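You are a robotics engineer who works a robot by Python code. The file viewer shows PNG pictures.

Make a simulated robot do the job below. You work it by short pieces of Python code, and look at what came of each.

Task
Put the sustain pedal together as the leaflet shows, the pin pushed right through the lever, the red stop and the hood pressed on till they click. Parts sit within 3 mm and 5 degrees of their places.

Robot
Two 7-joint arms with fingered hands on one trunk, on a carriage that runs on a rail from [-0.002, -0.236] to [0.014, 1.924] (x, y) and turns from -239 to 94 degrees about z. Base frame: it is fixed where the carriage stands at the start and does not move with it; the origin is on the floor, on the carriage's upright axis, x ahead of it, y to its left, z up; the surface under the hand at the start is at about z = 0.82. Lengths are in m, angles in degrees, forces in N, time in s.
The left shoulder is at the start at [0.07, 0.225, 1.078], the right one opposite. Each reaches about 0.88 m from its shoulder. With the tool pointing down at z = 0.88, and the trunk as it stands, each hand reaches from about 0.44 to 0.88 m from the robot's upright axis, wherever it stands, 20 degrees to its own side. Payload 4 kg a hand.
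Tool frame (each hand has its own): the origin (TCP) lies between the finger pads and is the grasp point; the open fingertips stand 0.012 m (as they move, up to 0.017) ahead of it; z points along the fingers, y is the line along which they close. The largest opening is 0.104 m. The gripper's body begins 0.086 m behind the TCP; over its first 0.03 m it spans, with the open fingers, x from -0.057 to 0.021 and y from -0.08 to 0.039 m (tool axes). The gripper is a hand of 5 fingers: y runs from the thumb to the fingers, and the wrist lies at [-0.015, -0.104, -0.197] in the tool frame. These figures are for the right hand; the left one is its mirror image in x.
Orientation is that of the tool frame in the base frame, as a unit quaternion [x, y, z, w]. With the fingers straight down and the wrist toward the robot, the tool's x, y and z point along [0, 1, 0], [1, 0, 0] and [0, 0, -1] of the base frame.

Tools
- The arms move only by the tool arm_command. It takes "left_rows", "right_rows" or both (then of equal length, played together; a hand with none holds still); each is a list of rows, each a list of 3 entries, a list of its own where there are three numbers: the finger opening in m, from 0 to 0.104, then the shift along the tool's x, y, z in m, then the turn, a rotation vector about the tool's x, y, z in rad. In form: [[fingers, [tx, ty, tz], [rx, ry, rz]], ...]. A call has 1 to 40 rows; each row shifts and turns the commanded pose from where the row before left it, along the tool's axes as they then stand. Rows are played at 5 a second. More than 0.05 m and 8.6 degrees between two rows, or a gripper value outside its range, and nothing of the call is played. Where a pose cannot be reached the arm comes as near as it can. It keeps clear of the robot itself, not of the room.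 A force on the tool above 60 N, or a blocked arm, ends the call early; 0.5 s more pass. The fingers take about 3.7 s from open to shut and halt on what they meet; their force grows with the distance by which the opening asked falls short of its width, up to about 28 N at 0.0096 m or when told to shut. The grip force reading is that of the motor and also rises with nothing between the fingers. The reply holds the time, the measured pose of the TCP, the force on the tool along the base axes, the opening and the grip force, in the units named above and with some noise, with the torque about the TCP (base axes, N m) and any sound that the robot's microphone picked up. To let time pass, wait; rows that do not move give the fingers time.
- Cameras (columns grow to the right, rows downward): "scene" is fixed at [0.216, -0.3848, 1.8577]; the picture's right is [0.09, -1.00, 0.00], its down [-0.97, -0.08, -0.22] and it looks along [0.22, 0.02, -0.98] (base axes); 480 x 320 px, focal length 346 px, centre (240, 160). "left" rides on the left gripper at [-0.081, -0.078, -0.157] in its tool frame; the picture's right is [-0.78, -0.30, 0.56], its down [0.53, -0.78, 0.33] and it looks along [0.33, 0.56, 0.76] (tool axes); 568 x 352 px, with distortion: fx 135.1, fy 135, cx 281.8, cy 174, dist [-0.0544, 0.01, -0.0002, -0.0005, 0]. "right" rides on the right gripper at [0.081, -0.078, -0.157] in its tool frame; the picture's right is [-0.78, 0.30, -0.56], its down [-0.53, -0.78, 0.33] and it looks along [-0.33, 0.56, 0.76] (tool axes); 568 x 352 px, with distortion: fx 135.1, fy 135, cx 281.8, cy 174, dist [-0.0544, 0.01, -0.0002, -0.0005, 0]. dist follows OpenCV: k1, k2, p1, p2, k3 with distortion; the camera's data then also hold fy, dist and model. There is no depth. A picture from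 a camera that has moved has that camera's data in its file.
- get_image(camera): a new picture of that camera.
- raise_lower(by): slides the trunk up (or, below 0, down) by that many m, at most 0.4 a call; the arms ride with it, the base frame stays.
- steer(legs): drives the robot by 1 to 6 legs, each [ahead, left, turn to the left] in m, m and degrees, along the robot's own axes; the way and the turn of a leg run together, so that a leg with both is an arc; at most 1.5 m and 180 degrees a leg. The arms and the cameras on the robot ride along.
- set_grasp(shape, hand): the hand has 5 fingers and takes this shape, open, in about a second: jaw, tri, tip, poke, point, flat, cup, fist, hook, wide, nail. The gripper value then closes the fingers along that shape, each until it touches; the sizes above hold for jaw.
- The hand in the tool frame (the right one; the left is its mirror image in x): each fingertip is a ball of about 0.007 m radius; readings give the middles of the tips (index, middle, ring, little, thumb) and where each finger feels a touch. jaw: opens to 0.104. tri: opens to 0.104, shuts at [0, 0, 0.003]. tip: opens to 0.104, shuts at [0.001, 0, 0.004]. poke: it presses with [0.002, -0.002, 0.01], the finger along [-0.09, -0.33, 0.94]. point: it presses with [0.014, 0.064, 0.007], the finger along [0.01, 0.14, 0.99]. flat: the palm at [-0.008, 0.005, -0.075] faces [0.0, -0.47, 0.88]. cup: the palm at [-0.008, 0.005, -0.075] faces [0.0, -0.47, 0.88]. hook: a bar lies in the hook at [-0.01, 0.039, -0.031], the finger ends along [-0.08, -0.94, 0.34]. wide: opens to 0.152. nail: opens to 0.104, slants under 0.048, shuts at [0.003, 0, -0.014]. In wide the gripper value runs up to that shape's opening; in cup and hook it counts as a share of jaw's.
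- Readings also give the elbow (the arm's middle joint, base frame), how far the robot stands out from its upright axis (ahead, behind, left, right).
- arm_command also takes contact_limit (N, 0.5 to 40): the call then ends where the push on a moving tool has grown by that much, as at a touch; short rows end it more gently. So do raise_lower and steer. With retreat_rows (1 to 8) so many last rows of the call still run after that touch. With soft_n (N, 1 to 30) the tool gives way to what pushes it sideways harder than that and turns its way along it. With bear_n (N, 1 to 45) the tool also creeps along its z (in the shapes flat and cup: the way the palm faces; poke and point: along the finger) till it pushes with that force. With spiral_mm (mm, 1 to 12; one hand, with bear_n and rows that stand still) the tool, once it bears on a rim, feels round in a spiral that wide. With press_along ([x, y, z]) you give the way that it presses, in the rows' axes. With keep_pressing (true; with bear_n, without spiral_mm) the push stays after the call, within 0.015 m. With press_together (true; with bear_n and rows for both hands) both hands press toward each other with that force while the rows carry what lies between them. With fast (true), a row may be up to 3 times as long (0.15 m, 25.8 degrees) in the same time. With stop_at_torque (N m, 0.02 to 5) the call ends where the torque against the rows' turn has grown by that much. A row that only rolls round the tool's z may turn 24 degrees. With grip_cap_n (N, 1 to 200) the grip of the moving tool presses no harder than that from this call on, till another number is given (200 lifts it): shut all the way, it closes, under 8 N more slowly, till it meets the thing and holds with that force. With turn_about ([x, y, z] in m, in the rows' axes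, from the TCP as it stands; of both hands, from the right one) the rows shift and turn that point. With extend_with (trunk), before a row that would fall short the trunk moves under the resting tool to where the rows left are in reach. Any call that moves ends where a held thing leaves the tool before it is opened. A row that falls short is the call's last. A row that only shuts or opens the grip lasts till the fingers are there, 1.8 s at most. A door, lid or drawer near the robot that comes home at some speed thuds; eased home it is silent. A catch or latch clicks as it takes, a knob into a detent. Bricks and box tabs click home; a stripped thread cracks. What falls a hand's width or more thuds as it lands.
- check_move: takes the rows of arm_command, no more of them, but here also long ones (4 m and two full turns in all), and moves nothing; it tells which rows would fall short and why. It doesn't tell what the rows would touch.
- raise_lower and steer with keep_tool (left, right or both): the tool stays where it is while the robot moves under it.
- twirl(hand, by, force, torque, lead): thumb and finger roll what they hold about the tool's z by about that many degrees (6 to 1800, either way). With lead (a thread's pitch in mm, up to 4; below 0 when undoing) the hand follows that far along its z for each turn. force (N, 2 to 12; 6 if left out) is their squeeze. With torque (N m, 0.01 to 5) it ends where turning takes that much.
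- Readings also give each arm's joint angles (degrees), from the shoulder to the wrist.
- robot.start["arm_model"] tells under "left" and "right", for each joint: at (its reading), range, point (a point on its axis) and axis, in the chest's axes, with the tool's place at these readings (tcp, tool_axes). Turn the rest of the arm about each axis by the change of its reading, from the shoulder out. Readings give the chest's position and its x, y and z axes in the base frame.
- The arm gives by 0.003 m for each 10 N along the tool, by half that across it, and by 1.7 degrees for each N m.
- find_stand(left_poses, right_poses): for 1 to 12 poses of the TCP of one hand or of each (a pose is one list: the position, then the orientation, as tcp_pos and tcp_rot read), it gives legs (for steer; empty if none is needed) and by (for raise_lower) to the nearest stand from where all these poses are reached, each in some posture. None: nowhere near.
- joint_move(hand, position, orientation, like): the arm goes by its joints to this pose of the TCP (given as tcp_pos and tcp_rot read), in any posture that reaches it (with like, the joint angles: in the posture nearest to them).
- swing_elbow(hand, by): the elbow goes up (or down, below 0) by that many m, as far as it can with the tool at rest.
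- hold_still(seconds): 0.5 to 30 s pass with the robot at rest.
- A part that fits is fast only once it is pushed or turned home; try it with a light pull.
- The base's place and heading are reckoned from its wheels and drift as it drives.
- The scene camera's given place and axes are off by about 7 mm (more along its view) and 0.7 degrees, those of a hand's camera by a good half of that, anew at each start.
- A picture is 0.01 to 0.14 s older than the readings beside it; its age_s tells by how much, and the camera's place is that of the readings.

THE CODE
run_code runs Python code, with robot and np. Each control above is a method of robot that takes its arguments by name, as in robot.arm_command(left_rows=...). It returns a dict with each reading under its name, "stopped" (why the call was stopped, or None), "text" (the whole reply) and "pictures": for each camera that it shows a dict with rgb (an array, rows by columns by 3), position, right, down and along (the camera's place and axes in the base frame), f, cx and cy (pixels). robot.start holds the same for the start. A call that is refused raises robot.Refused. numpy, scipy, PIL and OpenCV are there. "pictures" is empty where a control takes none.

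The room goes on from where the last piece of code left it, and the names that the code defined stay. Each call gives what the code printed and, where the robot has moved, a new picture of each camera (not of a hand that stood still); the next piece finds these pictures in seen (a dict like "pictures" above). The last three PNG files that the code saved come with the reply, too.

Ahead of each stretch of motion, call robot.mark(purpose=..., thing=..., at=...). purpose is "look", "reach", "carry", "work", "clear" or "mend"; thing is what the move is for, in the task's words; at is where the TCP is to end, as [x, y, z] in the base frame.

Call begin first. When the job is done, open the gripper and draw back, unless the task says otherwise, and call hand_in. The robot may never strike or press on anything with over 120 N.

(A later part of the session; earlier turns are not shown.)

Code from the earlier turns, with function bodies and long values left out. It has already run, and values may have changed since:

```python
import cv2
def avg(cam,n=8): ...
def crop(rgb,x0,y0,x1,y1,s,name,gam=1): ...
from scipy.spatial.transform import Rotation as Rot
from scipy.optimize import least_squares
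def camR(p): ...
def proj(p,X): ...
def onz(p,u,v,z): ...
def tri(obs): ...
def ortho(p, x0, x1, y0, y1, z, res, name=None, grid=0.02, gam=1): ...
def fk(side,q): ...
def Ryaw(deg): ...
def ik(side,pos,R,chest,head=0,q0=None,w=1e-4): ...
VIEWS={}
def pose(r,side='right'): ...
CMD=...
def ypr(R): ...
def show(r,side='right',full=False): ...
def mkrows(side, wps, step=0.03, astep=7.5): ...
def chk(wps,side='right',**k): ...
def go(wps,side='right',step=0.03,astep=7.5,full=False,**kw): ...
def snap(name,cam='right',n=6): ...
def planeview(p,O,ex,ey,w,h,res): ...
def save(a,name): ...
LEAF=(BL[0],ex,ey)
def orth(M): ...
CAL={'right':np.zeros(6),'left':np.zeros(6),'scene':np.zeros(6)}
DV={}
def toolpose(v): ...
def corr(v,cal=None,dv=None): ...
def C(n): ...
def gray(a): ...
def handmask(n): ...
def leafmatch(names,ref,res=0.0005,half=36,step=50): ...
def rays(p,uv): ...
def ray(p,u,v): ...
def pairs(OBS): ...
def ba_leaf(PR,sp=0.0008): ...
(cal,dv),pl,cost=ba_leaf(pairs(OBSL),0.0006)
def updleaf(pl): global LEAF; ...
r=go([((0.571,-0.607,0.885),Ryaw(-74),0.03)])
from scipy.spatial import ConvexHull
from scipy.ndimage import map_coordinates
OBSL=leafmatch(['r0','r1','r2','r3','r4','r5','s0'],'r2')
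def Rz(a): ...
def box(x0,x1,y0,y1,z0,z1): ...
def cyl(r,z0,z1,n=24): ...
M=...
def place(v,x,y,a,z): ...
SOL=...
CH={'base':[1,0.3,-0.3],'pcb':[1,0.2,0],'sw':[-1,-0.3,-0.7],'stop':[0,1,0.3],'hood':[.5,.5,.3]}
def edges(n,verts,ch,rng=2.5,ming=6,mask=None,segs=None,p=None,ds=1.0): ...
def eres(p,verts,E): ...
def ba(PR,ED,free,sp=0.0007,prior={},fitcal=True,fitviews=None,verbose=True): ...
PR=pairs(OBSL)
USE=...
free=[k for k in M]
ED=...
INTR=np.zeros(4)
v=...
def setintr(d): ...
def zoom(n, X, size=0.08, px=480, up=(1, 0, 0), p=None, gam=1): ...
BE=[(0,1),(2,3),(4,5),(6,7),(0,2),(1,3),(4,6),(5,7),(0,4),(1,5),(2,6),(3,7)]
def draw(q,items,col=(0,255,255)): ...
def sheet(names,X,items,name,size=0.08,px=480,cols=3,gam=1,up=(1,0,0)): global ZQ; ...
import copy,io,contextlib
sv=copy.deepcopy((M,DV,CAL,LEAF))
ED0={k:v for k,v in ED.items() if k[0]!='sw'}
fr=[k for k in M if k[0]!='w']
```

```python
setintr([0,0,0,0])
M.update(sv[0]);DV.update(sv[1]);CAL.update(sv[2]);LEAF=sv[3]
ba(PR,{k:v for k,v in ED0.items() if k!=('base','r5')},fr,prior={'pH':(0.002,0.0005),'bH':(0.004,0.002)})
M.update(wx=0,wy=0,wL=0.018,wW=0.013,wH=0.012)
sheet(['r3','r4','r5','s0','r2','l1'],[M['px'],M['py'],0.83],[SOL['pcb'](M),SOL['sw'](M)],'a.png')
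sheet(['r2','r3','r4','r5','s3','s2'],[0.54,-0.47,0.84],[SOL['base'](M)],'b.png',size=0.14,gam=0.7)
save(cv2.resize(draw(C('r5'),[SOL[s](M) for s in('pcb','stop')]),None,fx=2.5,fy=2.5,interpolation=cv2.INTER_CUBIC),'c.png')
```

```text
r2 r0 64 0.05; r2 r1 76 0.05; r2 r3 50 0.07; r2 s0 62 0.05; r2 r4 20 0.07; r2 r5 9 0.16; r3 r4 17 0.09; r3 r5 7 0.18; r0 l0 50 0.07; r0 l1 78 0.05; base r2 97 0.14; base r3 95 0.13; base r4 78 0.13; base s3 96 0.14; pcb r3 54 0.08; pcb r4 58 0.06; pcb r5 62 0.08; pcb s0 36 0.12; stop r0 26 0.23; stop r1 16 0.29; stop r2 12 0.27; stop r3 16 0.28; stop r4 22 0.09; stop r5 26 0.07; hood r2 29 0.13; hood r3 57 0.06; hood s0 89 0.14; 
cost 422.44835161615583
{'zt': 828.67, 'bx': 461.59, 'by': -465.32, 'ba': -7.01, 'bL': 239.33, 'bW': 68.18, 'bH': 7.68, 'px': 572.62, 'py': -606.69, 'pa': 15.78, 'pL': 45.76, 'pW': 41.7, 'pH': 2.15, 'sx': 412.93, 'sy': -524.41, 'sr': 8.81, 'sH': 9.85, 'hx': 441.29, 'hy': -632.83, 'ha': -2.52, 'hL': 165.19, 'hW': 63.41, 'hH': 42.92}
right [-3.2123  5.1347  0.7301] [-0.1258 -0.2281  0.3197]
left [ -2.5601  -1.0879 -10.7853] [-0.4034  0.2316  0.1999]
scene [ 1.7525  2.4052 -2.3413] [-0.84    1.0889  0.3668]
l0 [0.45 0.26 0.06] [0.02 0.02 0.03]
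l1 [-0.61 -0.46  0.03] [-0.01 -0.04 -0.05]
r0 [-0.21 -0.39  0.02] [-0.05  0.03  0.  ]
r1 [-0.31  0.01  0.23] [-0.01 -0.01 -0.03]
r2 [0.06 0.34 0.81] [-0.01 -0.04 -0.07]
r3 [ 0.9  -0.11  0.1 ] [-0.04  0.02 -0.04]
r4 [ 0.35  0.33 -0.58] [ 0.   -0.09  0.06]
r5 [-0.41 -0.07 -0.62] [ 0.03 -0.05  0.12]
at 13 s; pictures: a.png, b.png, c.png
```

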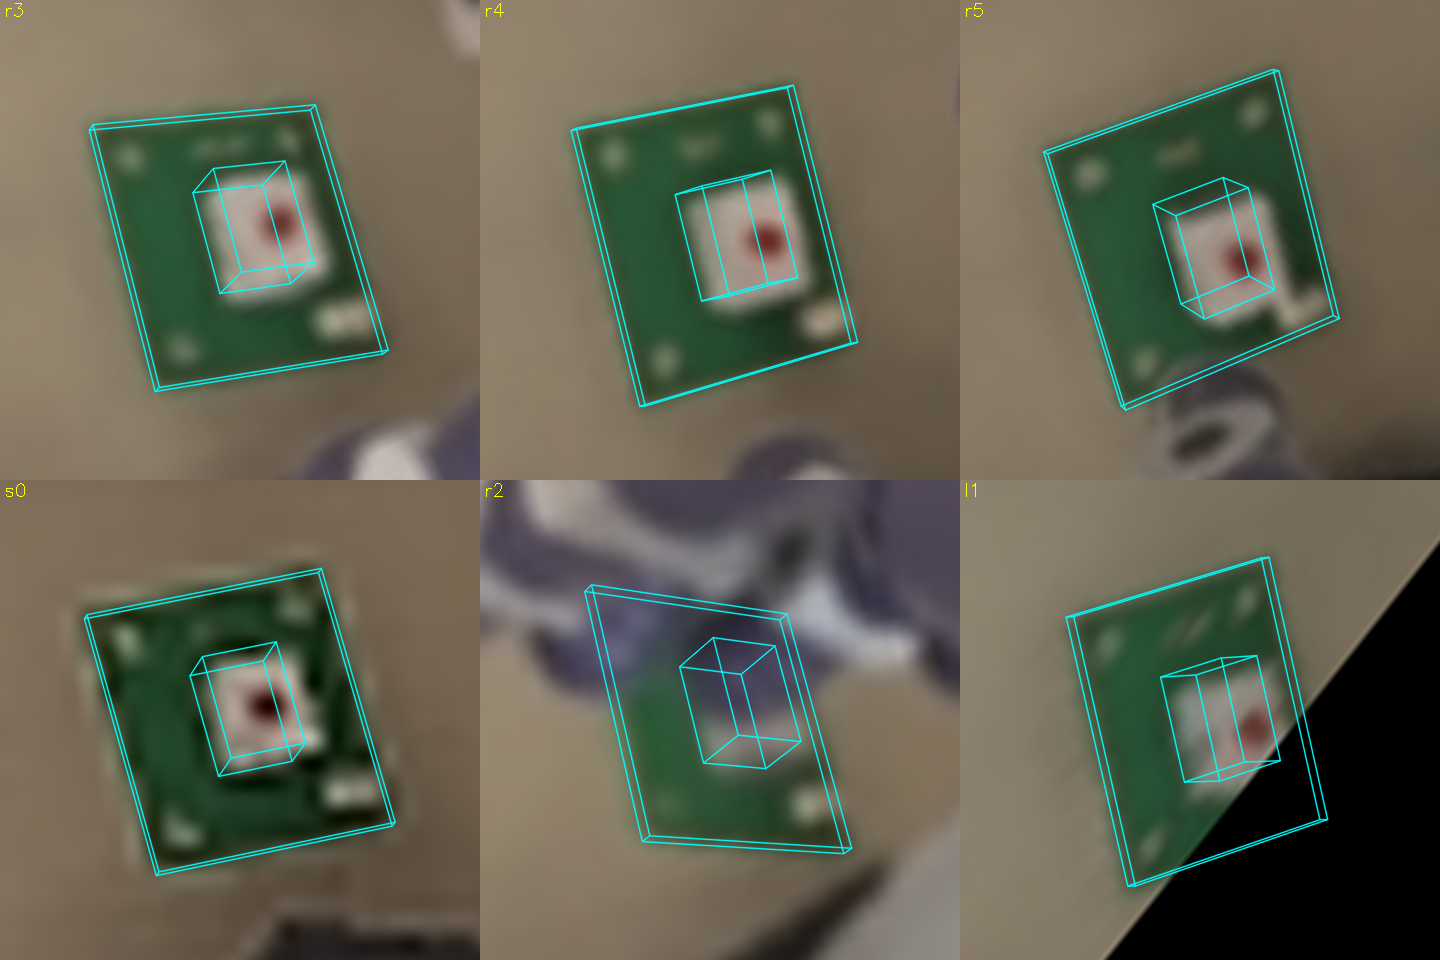

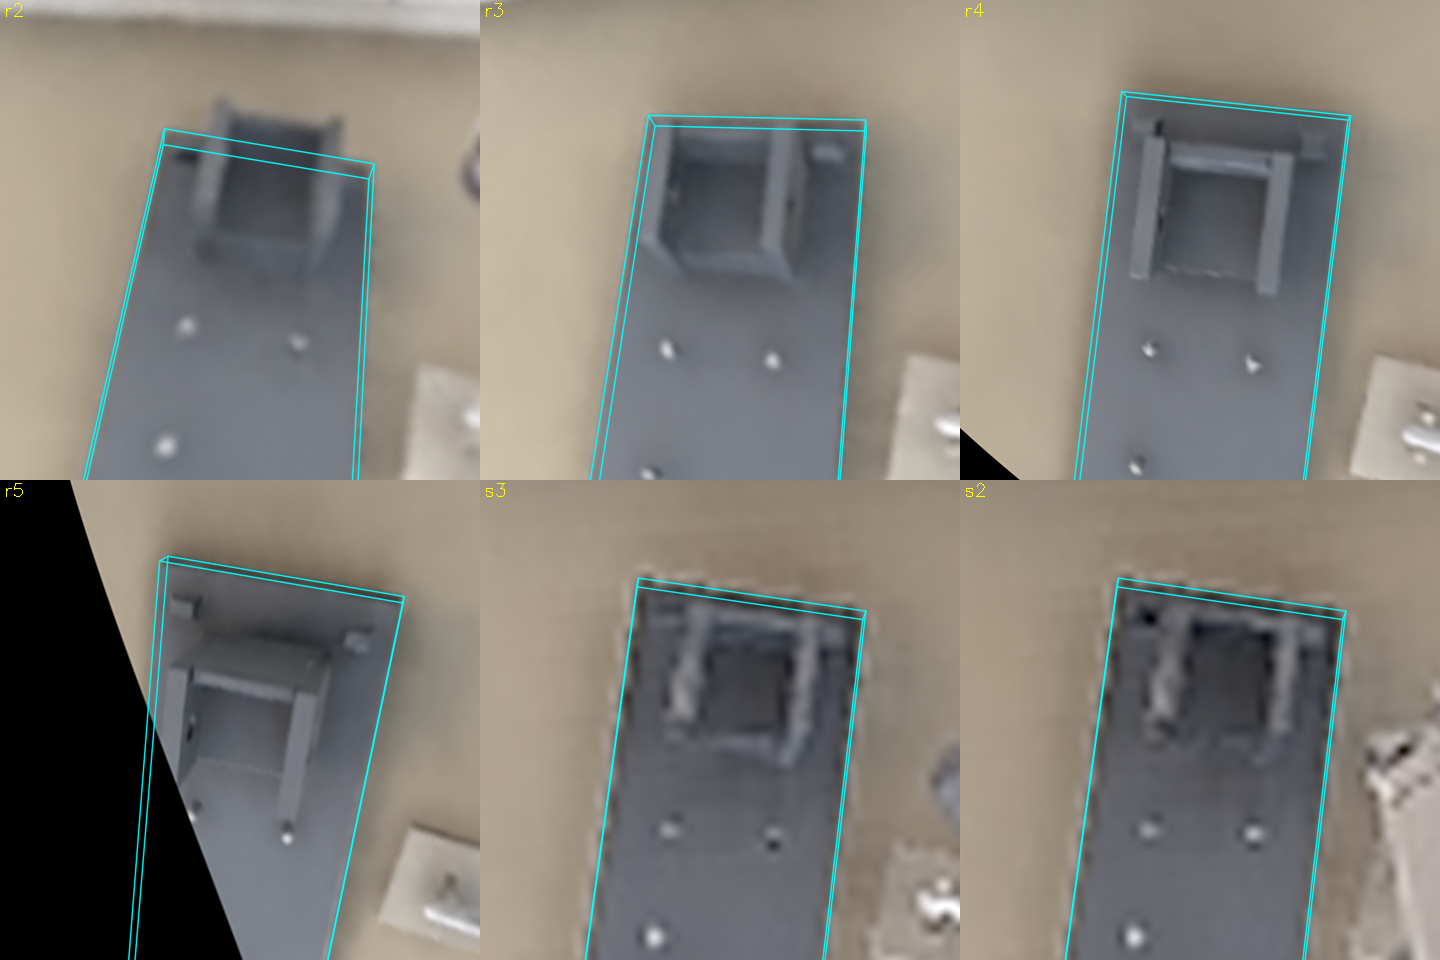

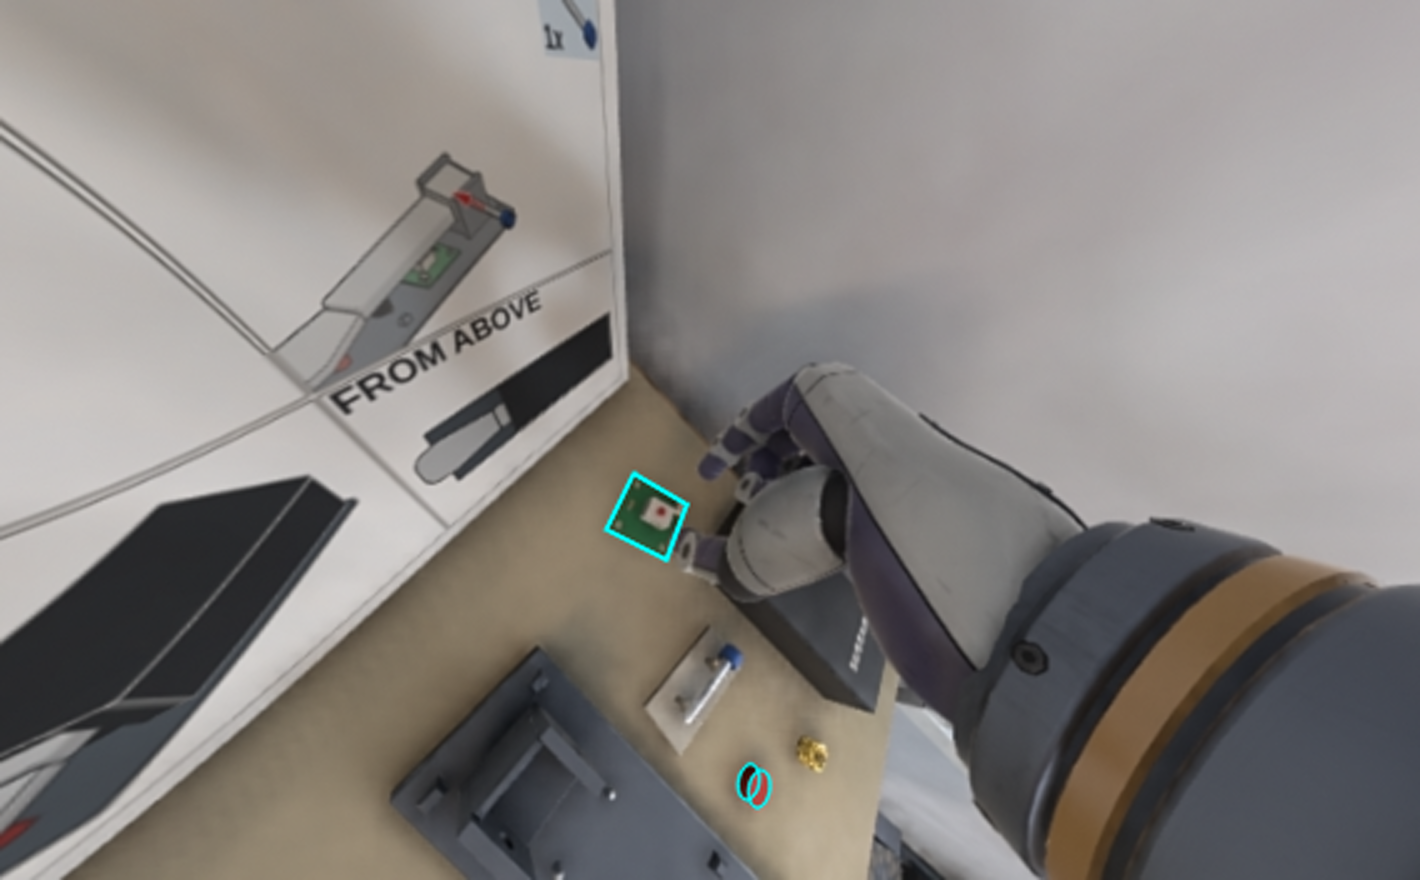

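```python
M.update(wx=-0.002,wy=-0.002,wL=0.018,wW=0.013,wH=0.012)
for it in range(2):
    E={('sw',n):edges(n,SOL['sw'](M),[-1,0,-0.3],1.2,ming=25) for n in('r3','r4','r5','s0')}
    ba({},E,['wx','wy','wL','wW','wH'],fitcal=False,fitviews=[],verbose=it==1)
def blob(n,X,ch=(1,1,1),rad=2.2,p=None,fr=0.4):
    p=C(n) if p is None else p; u=proj(p,np.array(X,float)); img=p['rgb']@np.array(ch,float)
    for it in range(4):
        s=np.arange(-rad,rad+.01,0.2); xx,yy=np.meshgrid(s,s); m=xx**2+yy**2<=rad**2
        a=map_coordinates(img,[u[1]+yy[m],u[0]+xx[m]],order=1); lo=np.percentile(a,30); w=np.clip(a-(lo+fr*(a.max()-lo)),0,None)
        u=u+np.array([(w*xx[m]).sum(),(w*yy[m]).sum()])/w.sum()
    return u
def trib(names,X,**k):
    return tri([(C(n),*blob(n,X,**k)) for n in names])
def toP(X): return (np.array(X)-[M['px'],M['py'],M['zt']])@Rz(M['pa'])
def frP(x): return place(np.array(x,float),M['px'],M['py'],M['pa'],M['zt'])
def toB(X): return (np.array(X)-[M['bx'],M['by'],M['zt']])@Rz(M['ba'])
def frB(x): return place(np.array(x,float),M['bx'],M['by'],M['ba'],M['zt'])
X,e=trib(['r3','r4','r5','s0'],frP([-.002,-.002,.013]),ch=(0,-1,-1),rad=2.5); print('button',toP(X)*1000,e)
for h in([.017,.015],[.017,-.015],[-.017,.015]):
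    X,e=trib(['r3','r4','r5'],frP(h+[.001]),ch=(1,0,0),rad=2); print('hole',toP(X)*1000,e)
for h,ns in(([.044,.015],['r2','r3','r4']),([.044,-.015],['r2','r3','r4','r5']),([.010,.015],['r2','r3','r4']),([-.031,0],['r2','r3']),([-.089,0],['r2','r3'])):
    X,e=trib(ns,frB(h+[.014]),rad=6,fr=0.5); print('peg',toB(X)*1000,e)
def balls(n,r=0.007):
    p=C(n); T=np.array(VIEWS[n]['read']['right_fingertips'])@p['Rt'].T+p['tcp']; out=[]
    for t in T:
        a=t-p['position'];a/=np.linalg.norm(a);u=np.cross(a,[1,0,0]);u/=np.linalg.norm(u);w=np.cross(a,u)
        c=np.array([t+r*(np.cos(s)*u+np.sin(s)*w) for s in np.arange(24)*np.pi/12]); out.append(np.r_[c,c])
    return out
ims=[draw(zoom(n,C(n)['tcp'],s,700,up=C(n)['Rt'][:,1]),balls(n)) for n,s in(('r3',.11),('r5',.08))]
save(np.concatenate(ims,1),'a.png')
sheet(['r3','r4','r5'],[M['px'],M['py'],0.83],[SOL['pcb'](M),SOL['sw'](M)],'b.png');
```

```text
sw r3 21 0.09; sw r4 22 0.1; sw r5 19 0.08; sw s0 10 0.12; 
cost 13.209555846826557
{'wx': -2.0, 'wy': -1.98, 'wL': 18.05, 'wW': 13.92, 'wH': 12.35}
button [-1.6736 -4.394  11.7073] [array([0.74, 0.31]), array([ 0.61, -0.51]), array([-0.01, -1.1 ]), array([-1.35,  0.69])]
hole [17.2323 14.9774  0.6002] [array([ 0.15, -0.03]), array([0.01, 0.18]), array([-0.15,  0.04])]
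hole [ 17.3195 -14.9152   1.0282] [array([0.2 , 0.02]), array([-0.06,  0.11]), array([-0.13,  0.09])]
hole [-17.124   14.9128   0.8679] [array([-0.03, -0.07]), array([0.05, 0.08]), array([-0.01, -0.06])]
peg [44.5734 15.4429 14.7814] [array([-0.  ,  0.16]), array([ 0.1 , -0.26]), array([-0.02,  0.12])]
peg [ 44.57   -14.6273  15.1237] [array([-0.16,  0.19]), array([ 0.45, -0.39]), array([0.07, 0.21]), array([0.04, 0.17])]
peg [10.2714 15.4628 14.62  ] [array([ 0. , -0.1]), array([0.16, 0.24]), array([-0.34,  0.16])]
peg [-27.982    0.1804  18.563 ] [array([-0.12, -0.32]), array([0.06, 0.48])]
peg [-87.1522  -3.4435  24.1605] [array([1.71, 3.37]), array([ 0.7 , -7.65])]
at 13 s; pictures: a.png, b.png
```

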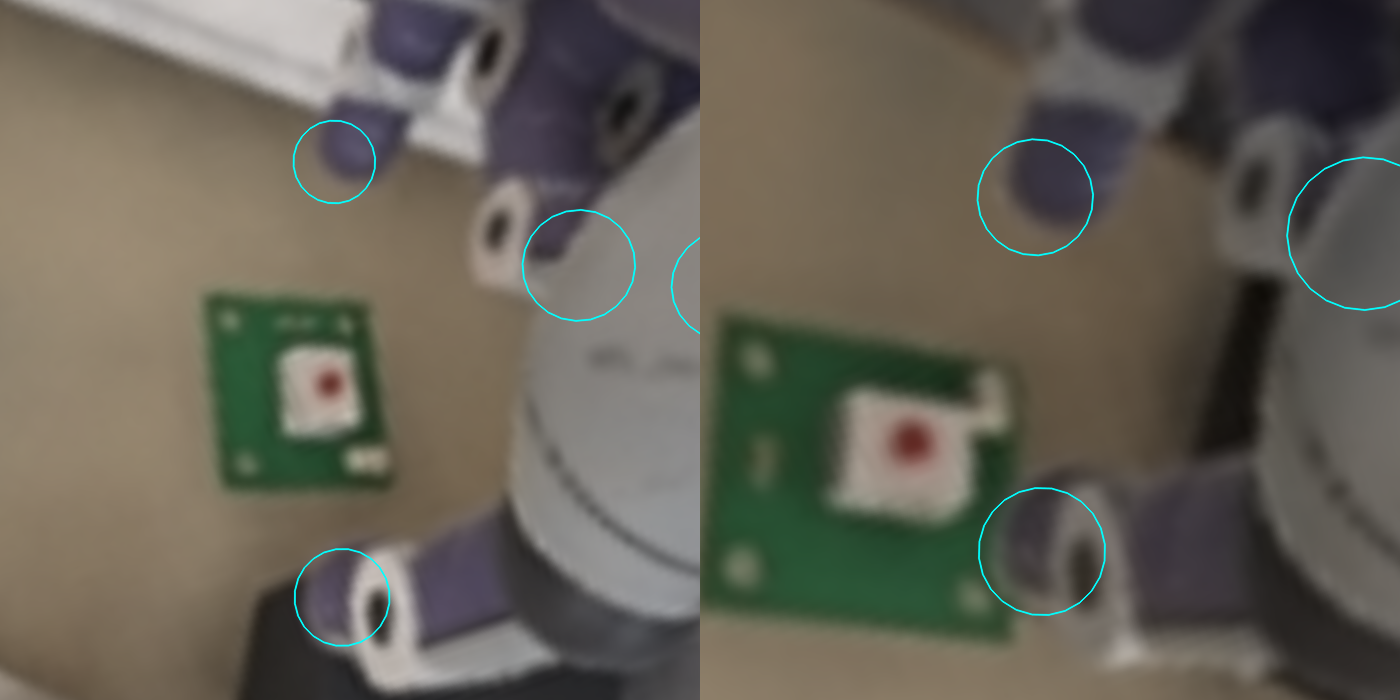

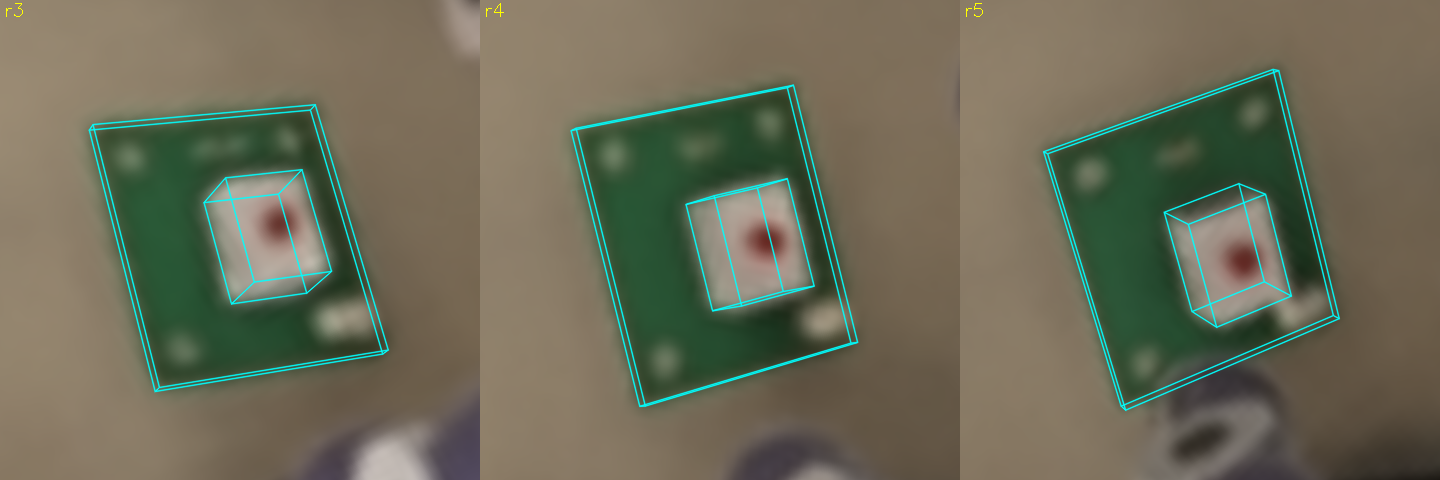

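```python
def now(side='right'):
    p=dict(robot.get_image(camera=side)['pictures'][side]); p['cam']=side; return toolpose(p)
def sync(side='right'):
    p,R=now(side); CMD[side][0]=p; CMD[side][1]=R; return p
print(sync())
G=frP([-.002,-.002,0]); yaw=np.degrees(M['pa'])-90; print(G,yaw)
G=G+Ryaw(yaw)[:,1]*0.0007
robot.mark(purpose='reach',thing='green switch board',at=[G[0],G[1],0.838])
r=go([((G[0],G[1],0.853),Ryaw(yaw),0.024,4)],contact_limit=3)
snap('r6'); print(now()[0],r['right_fingertips'])
ims=[draw(zoom(n,C(n)['tcp'],s,700,up=C(n)['Rt'][:,1]),balls(n)+[SOL['pcb'](M),SOL['sw'](M)]) for n,s in(('r6',.16),('r6',.07))]
save(np.concatenate(ims,1),'a.png')
```

```text
[ 0.5714 -0.6068  0.8857]
[ 0.5712 -0.6092  0.8287] -74.22419142688929
t 14.9 stop None | pos [ 0.5707 -0.609   0.8524] ypr [-73.79   0.26  -0.19] F [-0.5, 0.0, 0.3] T [0.02, -0.01, -0.03] w 0.0231 gf 0.0
   q [29.2, 29.9, 7.7, 61.3, -8.6, -74.9, 56.1] elbow [0.2279, -0.3973, 1.0319] {"right joints allow a turn about the tool's z of": [50.0, -100.0]}
[ 0.57   -0.6078  0.8526] [[0.0, 0.0183, 0.004], [-0.0088, -0.0044, -0.0471], [-0.0243, -0.0069, -0.0558], [-0.0362, -0.0079, -0.0621], [0.0005, -0.0204, 0.003]]
at 15 s; pictures: scene, right, a.png
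```

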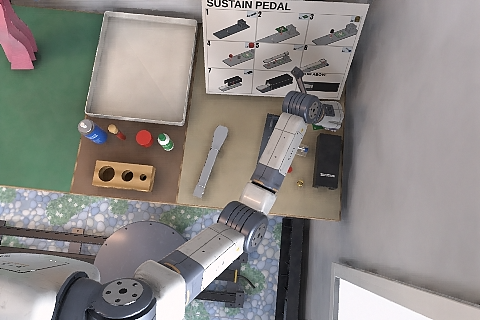

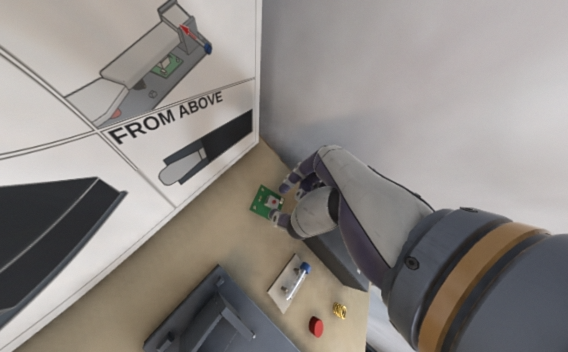

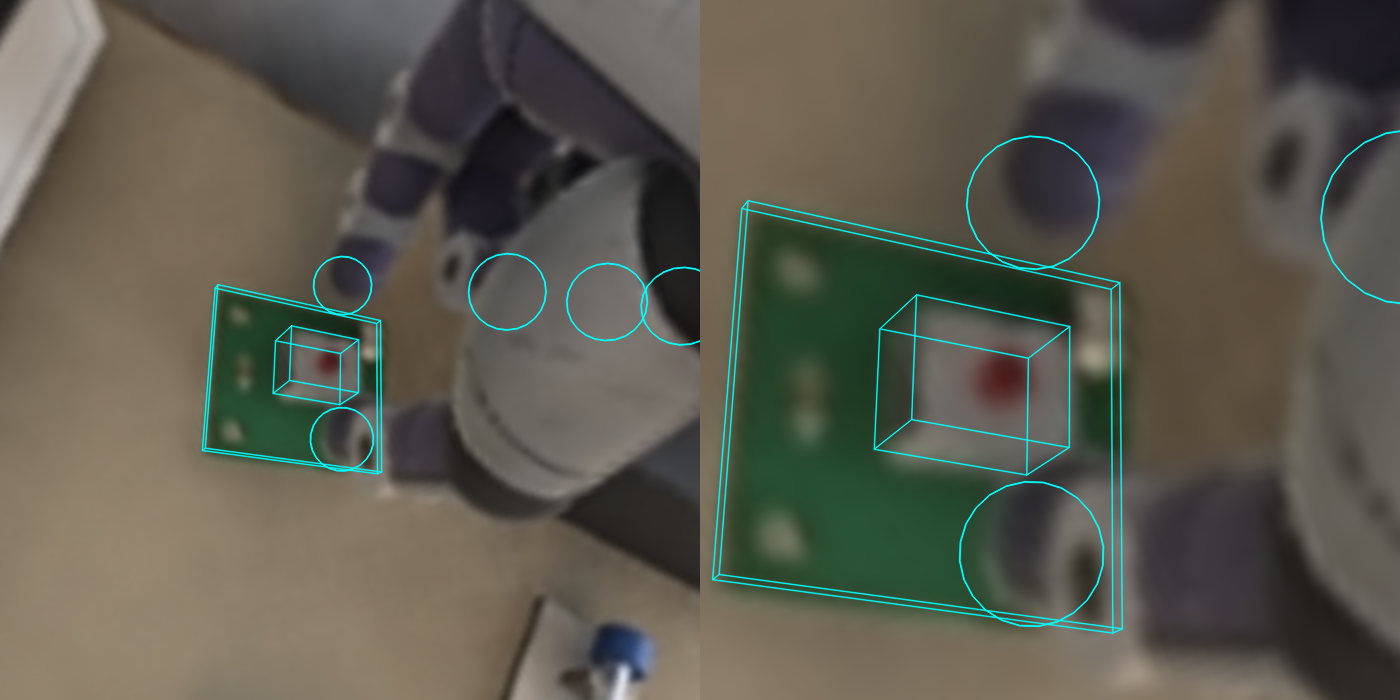

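```python
def locate(n,objs,rngs=(2.5,1.5),leaf=False,sp=0.001):
    pr={}
    for rng in rngs:
        E={(s,n):edges(n,SOL[s](M),CH[s],rng) for s in objs}
        if leaf:
            pr=pairs({**leafmatch([n],'r2'),**leafmatch([n],'r3')})
        ba(pr,E,[],fitcal=False,fitviews=[n],verbose=False,sp=sp)
    p=C(n); print(n,'dv',np.round(DV[n][:3]*1000,2),np.round(np.degrees(DV[n][3:]),2),'tcp',p['tcp'],ypr(p['Rt']),'read',VIEWS[n]['read']['right_tcp_pos'],'cmd',VIEWS[n]['cmd'][0])
    return p['tcp'],p['Rt']
p,R=locate('r6',['pcb','stop'],leaf=True)
d=G-p; d[2]=0; print(d)
c=CMD['right'][0]
r=go([(c+d+[0,0,-0.008],None,None,2),(c+d+[0,0,-0.022],None,None,14)],contact_limit=2,full=True)
snap('r7'); locate('r7',['pcb','stop'],leaf=True)
def look(n,items,s1=.16,s2=.07,name='a.png',off=(0,0,0),gam=1):
    p=C(n); X=p['tcp']+p['Rt']@np.array(off,float)
    save(np.concatenate([draw(zoom(n,X,s1,700,up=p['Rt'][:,1],gam=gam),[]),draw(zoom(n,X,s2,700,up=p['Rt'][:,1],gam=gam),items)],1),name)
look('r7',balls('r7')+[SOL['pcb'](M),SOL['sw'](M)])
```

```text
r6 6; r6 3; r6 6; r6 3; r6 dv [ 0.87 -0.88 -0.66] [-0.06 -0.12  0.1 ] tcp [ 0.5708 -0.6087  0.8519] [-73.77   0.19  -0.16] read [0.5707, -0.609, 0.8524] cmd [ 0.5714 -0.6098  0.853 ]
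[ 0.0006 -0.0011  0.    ]
time: 18.2
left_tcp_pos: [0.6243, -0.021, 1.3439]
left_tcp_rot: [0.708, 0.706, 0.0, 0.0]
left_force: [-0.3, -0.2, 0.0]
left_ft_torque: [0.02, -0.01, 0.01]
left_width: 0.1036
left_finger_force: 0.1
left_shape: jaw
left_fingertips: [[-0.0056, 0.0586, 0.0027], [0.011, 0.0593, 0.004], [0.0279, 0.0598, -0.0001], [0.0424, 0.0567, -0.0197], [-0.0005, -0.0588, 0.0029]]
left_joint angles: [93.7, -3.6, -40.7, 67.7, 34.5, -113.6, 43.1]
left_elbow: [0.4096, 0.1906, 1.3141]
right_tcp_pos: [0.5715, -0.6109, 0.8335]
right_tcp_rot: [0.99, 0.141, -0.002, -0.002]
right_force: [0.5, -0.7, 0.0]
right_ft_torque: [0.0, -0.05, 0.0]
right_width: 0.0235
right_finger_force: 0.1
right_shape: tip
right_fingertips: [[0.0, 0.0183, 0.004], [-0.0088, -0.0044, -0.0471], [-0.0243, -0.0069, -0.0558], [-0.0362, -0.0079, -0.0621], [0.0005, -0.0204, 0.003]]
right_touch: [-, -, -, -, [0.0048, -0.0226, 0.0125]]
right_joint angles: [29.4, 29.4, 7.5, 58.1, -9.1, -71.9, 56.9]
right_elbow: [0.235, -0.393, 1.029]
right joints allow a turn about the tool's z of: [40.0, -100.0]
trunk travel left (down, up): [-0.773, 0.167]
robot x, y, heading: [0.0001, -0.0001, 0.1]
stands out: [0.701, 0.228, 2.145, 0.658]
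chest position: [-0.0006, 0.0007, 1.2777]
chest axes: [[1.0, 0.0, 0.0001], [0.0, 1.0, -0.0001], [-0.0001, 0.0001, 1.0]]
stopped in row 14 (right hand): the force on the tool changed by as much as was asked; the commanded pose now lies on the row's line, as far along as the tool got
r7 2; r7 1; r7 2; r7 1; r7 dv [ 0.61 -0.63  0.08] [-0.36 -0.07  0.13] tcp [ 0.5711 -0.6106  0.8349] [-73.72  -0.08  -0.31] read [0.5715, -0.6109, 0.8335] cmd [ 0.5715 -0.6109  0.8335]
at 18 s; pictures: scene, right, a.png
```

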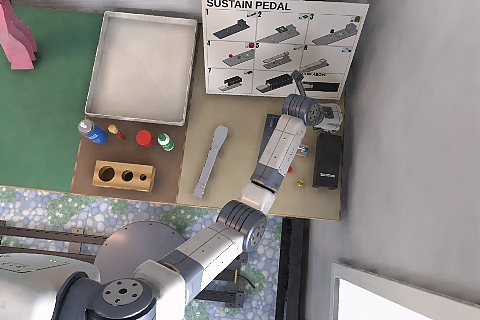

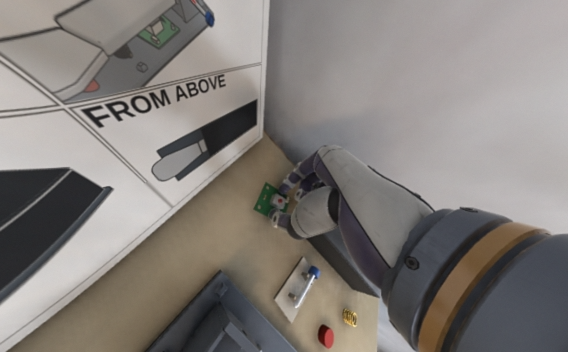

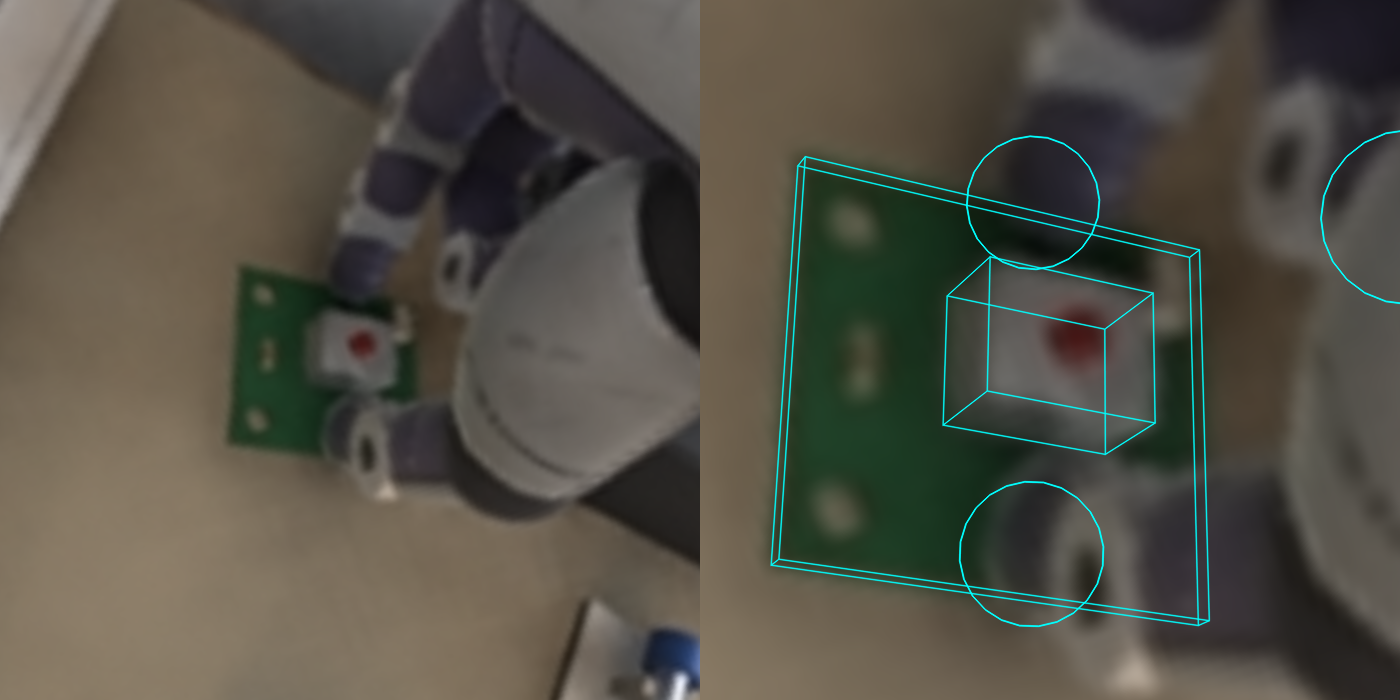

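```python
def shiftz(dz):
    global LEAF
    CAL['right'][2]+=dz; CAL['left'][2]+=dz; CAL['scene'][2]-=dz; M['zt']-=dz; LEAF=(LEAF[0]-[0,0,dz],LEAF[1],LEAF[2])
shiftz(0.006)
c=CMD['right'][0].copy()
r=go([(c+[0,0,0.001],None,0.0,1),(None,None,0.0,2)],grip_cap_n=12); print(r['right_fingertips'])
snap('r8'); look('r8',balls('r8')+[SOL['pcb'](M),SOL['sw'](M)])
```

```text
t 19.7 stop None | pos [ 0.5715 -0.6109  0.8338] ypr [-73.79   0.26  -0.19] F [0.1, -0.1, 0.4] T [-0.01, 0.02, -0.01] w 0.0123 gf 12.0
   q [29.4, 29.4, 7.5, 58.2, -9.1, -71.9, 56.9] elbow [0.235, -0.393, 1.029] {'left_mean force': [-0.34, -0.04, 0.08], 'right_mean force': [0.1, 0.18, -0.09], 'right_touch': [[0.0011, 0.005, 0.0029], None, None, None, [0.0004, -0.0084, 0.0033]], "right joints allow a turn about the tool's z of": [40.0, -100.0]}
[[0.0012, 0.0094, 0.003], [-0.0075, -0.0022, -0.0551], [-0.0233, -0.0069, -0.0622], [-0.0364, -0.0075, -0.0681], [-0.0004, -0.0139, 0.0022]]
at 20 s; pictures: scene, right, a.png
```

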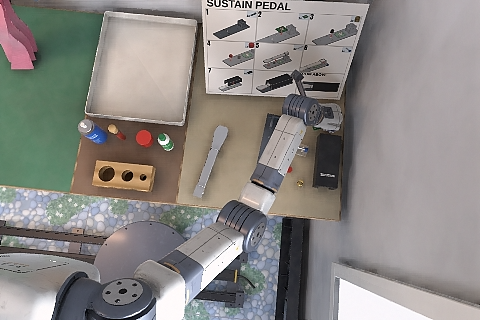

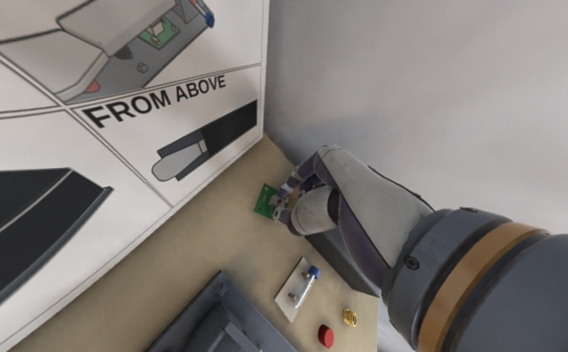

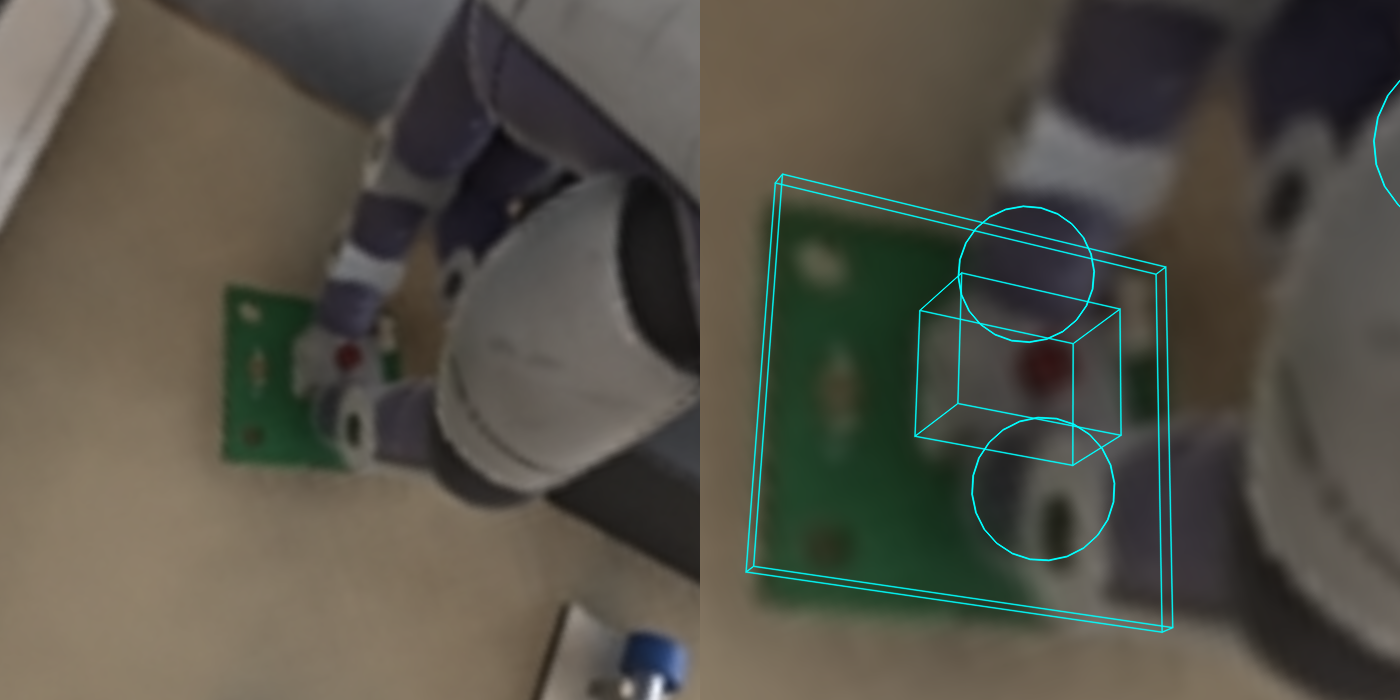

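```python
T=frB([0.0274-0.002,0.0004-0.004,0]); yaw=np.degrees(M['ba'])-90-2.5; print(T,yaw)
robot.mark(purpose='carry',thing='green switch board',at=[T[0],T[1],0.842])
c=CMD['right'][0].copy()
r=go([(c+[0,0,0.012],None,0.0,2),(c+[-0.003,0.008,0.05],None,0.0,2),((0.53,-0.56,0.895),Ryaw(-84),0.0,2),((T[0],T[1]-0.015,0.89),Ryaw(yaw),0.0,3),((T[0],T[1],0.868),Ryaw(yaw),0.0,2)])
snap('r9'); look('r9',[SOL['base'](M)],s2=.1,gam=0.8)
```

```text
[ 0.4864 -0.472   0.8227] -99.51069922329003
t 22.4 stop None | pos [ 0.4878 -0.4723  0.8686] ypr [-99.29  -0.16  -0.56] F [0.2, 0.3, -0.4] T [-0.02, -0.01, 0.02] w 0.0119 gf 12.4
   q [17.4, 16.5, 7.0, 91.1, -25.1, -107.9, 79.0] elbow [0.1843, -0.3264, 0.9761] {'right_touch': [[0.0022, 0.0052, 0.003], None, None, None, [0.0019, -0.0095, 0.0024]], "right joints allow a turn about the tool's z of": [130.0, -270.0]}
at 22 s; pictures: scene, right, a.png
```

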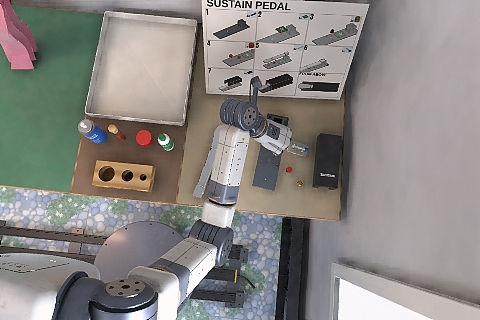

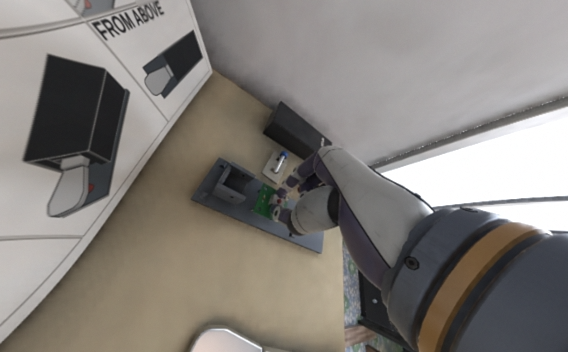

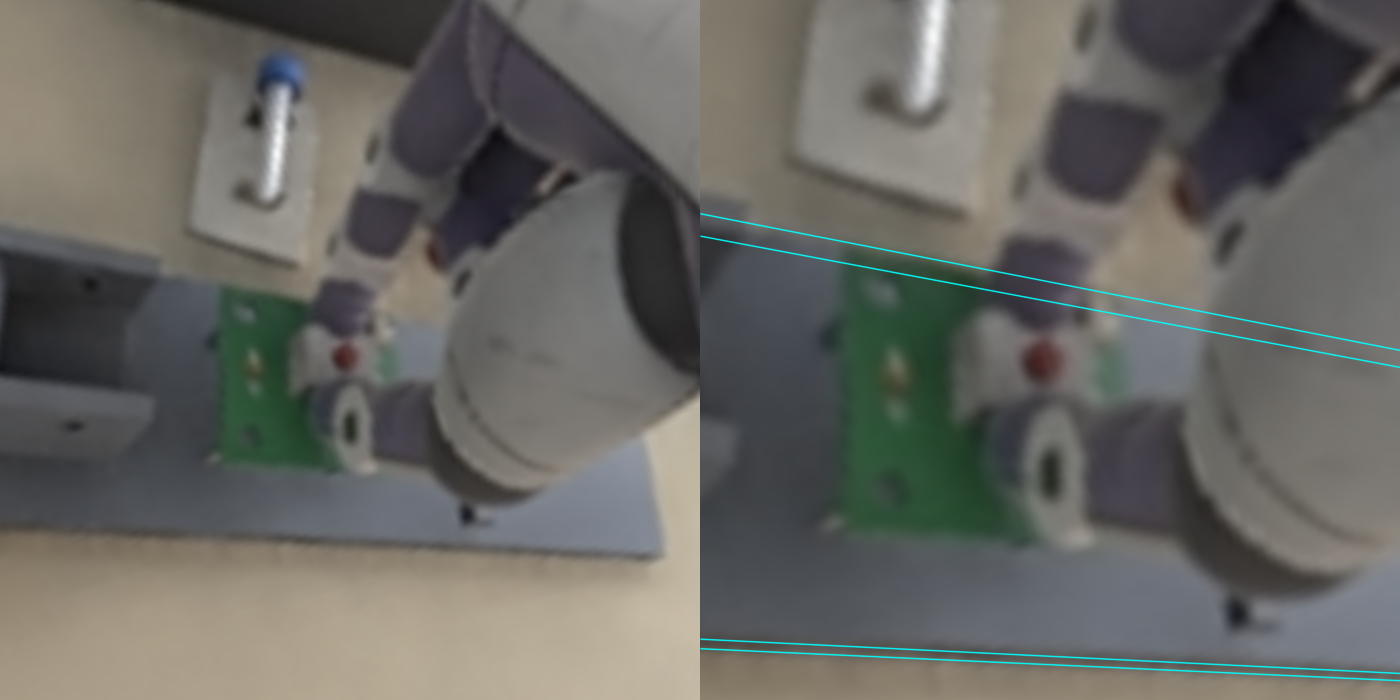

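```python
OBSL=leafmatch(['r0','r1','r3','r4','r5','r9','s0'],'r2'); OBSL.update(leafmatch(['r4','r5','r6','r7','r9'],'r3',half=28,step=32)); OBSL.update(leafmatch(['r4','r6','r7','r9'],'r5',half=28,step=32)); OBSL.update(leafmatch(['l0','l1'],'r0'))
PR=pairs(OBSL)
USE={'pcb':['r3','r4','r5','r6','r7','s0'],'stop':['r0','r1','r2','r3','r4','r5','r6','r7'],'hood':['r2','r3','s0','r9']}
ED={(s,n):edges(n,SOL[s](M),CH[s],1.8,mask=handmask(n) if s=='hood' else None) for s in USE for n in USE[s]}
ba(PR,ED,[k for k in M if k[0] in 'zpsh'],prior={'pH':(0.0018,0.0003),'zt':(0.8227,0.0001)})
sheet(['r2','r3','r4','r5','r7','r9'],frB([0.08,0,0.02]),[],'a.png',size=0.10,gam=0.6)
sheet(['r2','r3','r9'],frB([0.0,0,0.005]),[SOL['base'](M)],'b.png',size=0.27,px=700,gam=0.7);
```

```text
r0 62; r1 74; r3 53; r4 21; r5 11; r9 5; s0 62; r4 42; r5 21; r6 10; r7 6; r9 9; r4 47; r6 31; r7 24; r9 22; l0 52; l1 82; r2 r0 62 0.05; r2 r1 74 0.04; r2 r3 53 0.07; r2 s0 62 0.05; r2 r4 21 0.07; r2 r5 11 0.16; r2 r9 5 0.21; r3 r4 42 0.1; r3 r5 21 0.12; r3 r6 10 0.16; r3 r7 6 0.18; r3 r9 9 0.12; r5 r4 47 0.06; r5 r6 31 0.08; r5 r7 24 0.07; r5 r9 22 0.1; r0 l0 52 0.07; r0 l1 82 0.06; pcb r3 56 0.09; pcb r4 58 0.08; pcb r5 62 0.08; pcb r6 65 0.09; pcb r7 66 0.09; pcb s0 35 0.13; stop r0 26 0.11; stop r1 26 0.1; stop r2 26 0.1; stop r3 26 0.21; stop r4 24 0.09; stop r5 28 0.08; stop r6 32 0.08; stop r7 28 0.09; hood r2 30 0.11; hood r3 57 0.07; hood s0 88 0.16; hood r9 75 0.09; 
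cost 485.30542803131516
{'zt': 822.7, 'px': 572.56, 'py': -606.55, 'pa': 15.55, 'pL': 45.99, 'pW': 41.91, 'pH': 1.4, 'sx': 413.19, 'sy': -523.89, 'sr': 8.87, 'sH': 10.14, 'hx': 441.27, 'hy': -632.71, 'ha': -2.63, 'hL': 165.67, 'hW': 63.66, 'hH': 42.14}
right [-2.9315  5.4892  7.2504] [-0.1042 -0.2258  0.3862]
left [-3.6478 -2.0559 -3.3166] [-0.5835  0.2887  0.1898]
scene [ -0.8787   2.5122 -10.0949] [-0.8429  0.9232  0.3453]
l0 [0.49 0.33 0.24] [0.02 0.01 0.03]
l1 [-1.07 -0.59 -0.08] [-0.01 -0.03 -0.05]
r0 [ 0.03 -0.36 -0.24] [-0.02  0.01  0.  ]
r1 [-0.32  0.1   0.23] [ 0.   -0.01 -0.03]
r2 [-0.16  0.43  0.81] [-0.01 -0.03 -0.09]
r3 [ 0.73 -0.3   0.12] [-0.02  0.04 -0.03]
r4 [ 0.07  0.41 -0.51] [-0.01 -0.01  0.03]
r5 [-0.7   0.25 -0.3 ] [0.06 0.02 0.07]
r6 [ 0.69 -0.6  -0.37] [-0.04 -0.    0.03]
r7 [ 0.35 -0.47  0.13] [-0.05 -0.03  0.04]
r9 [-0.37  0.77  0.16] [ 0.04 -0.13 -0.14]
at 22 s; pictures: a.png
```

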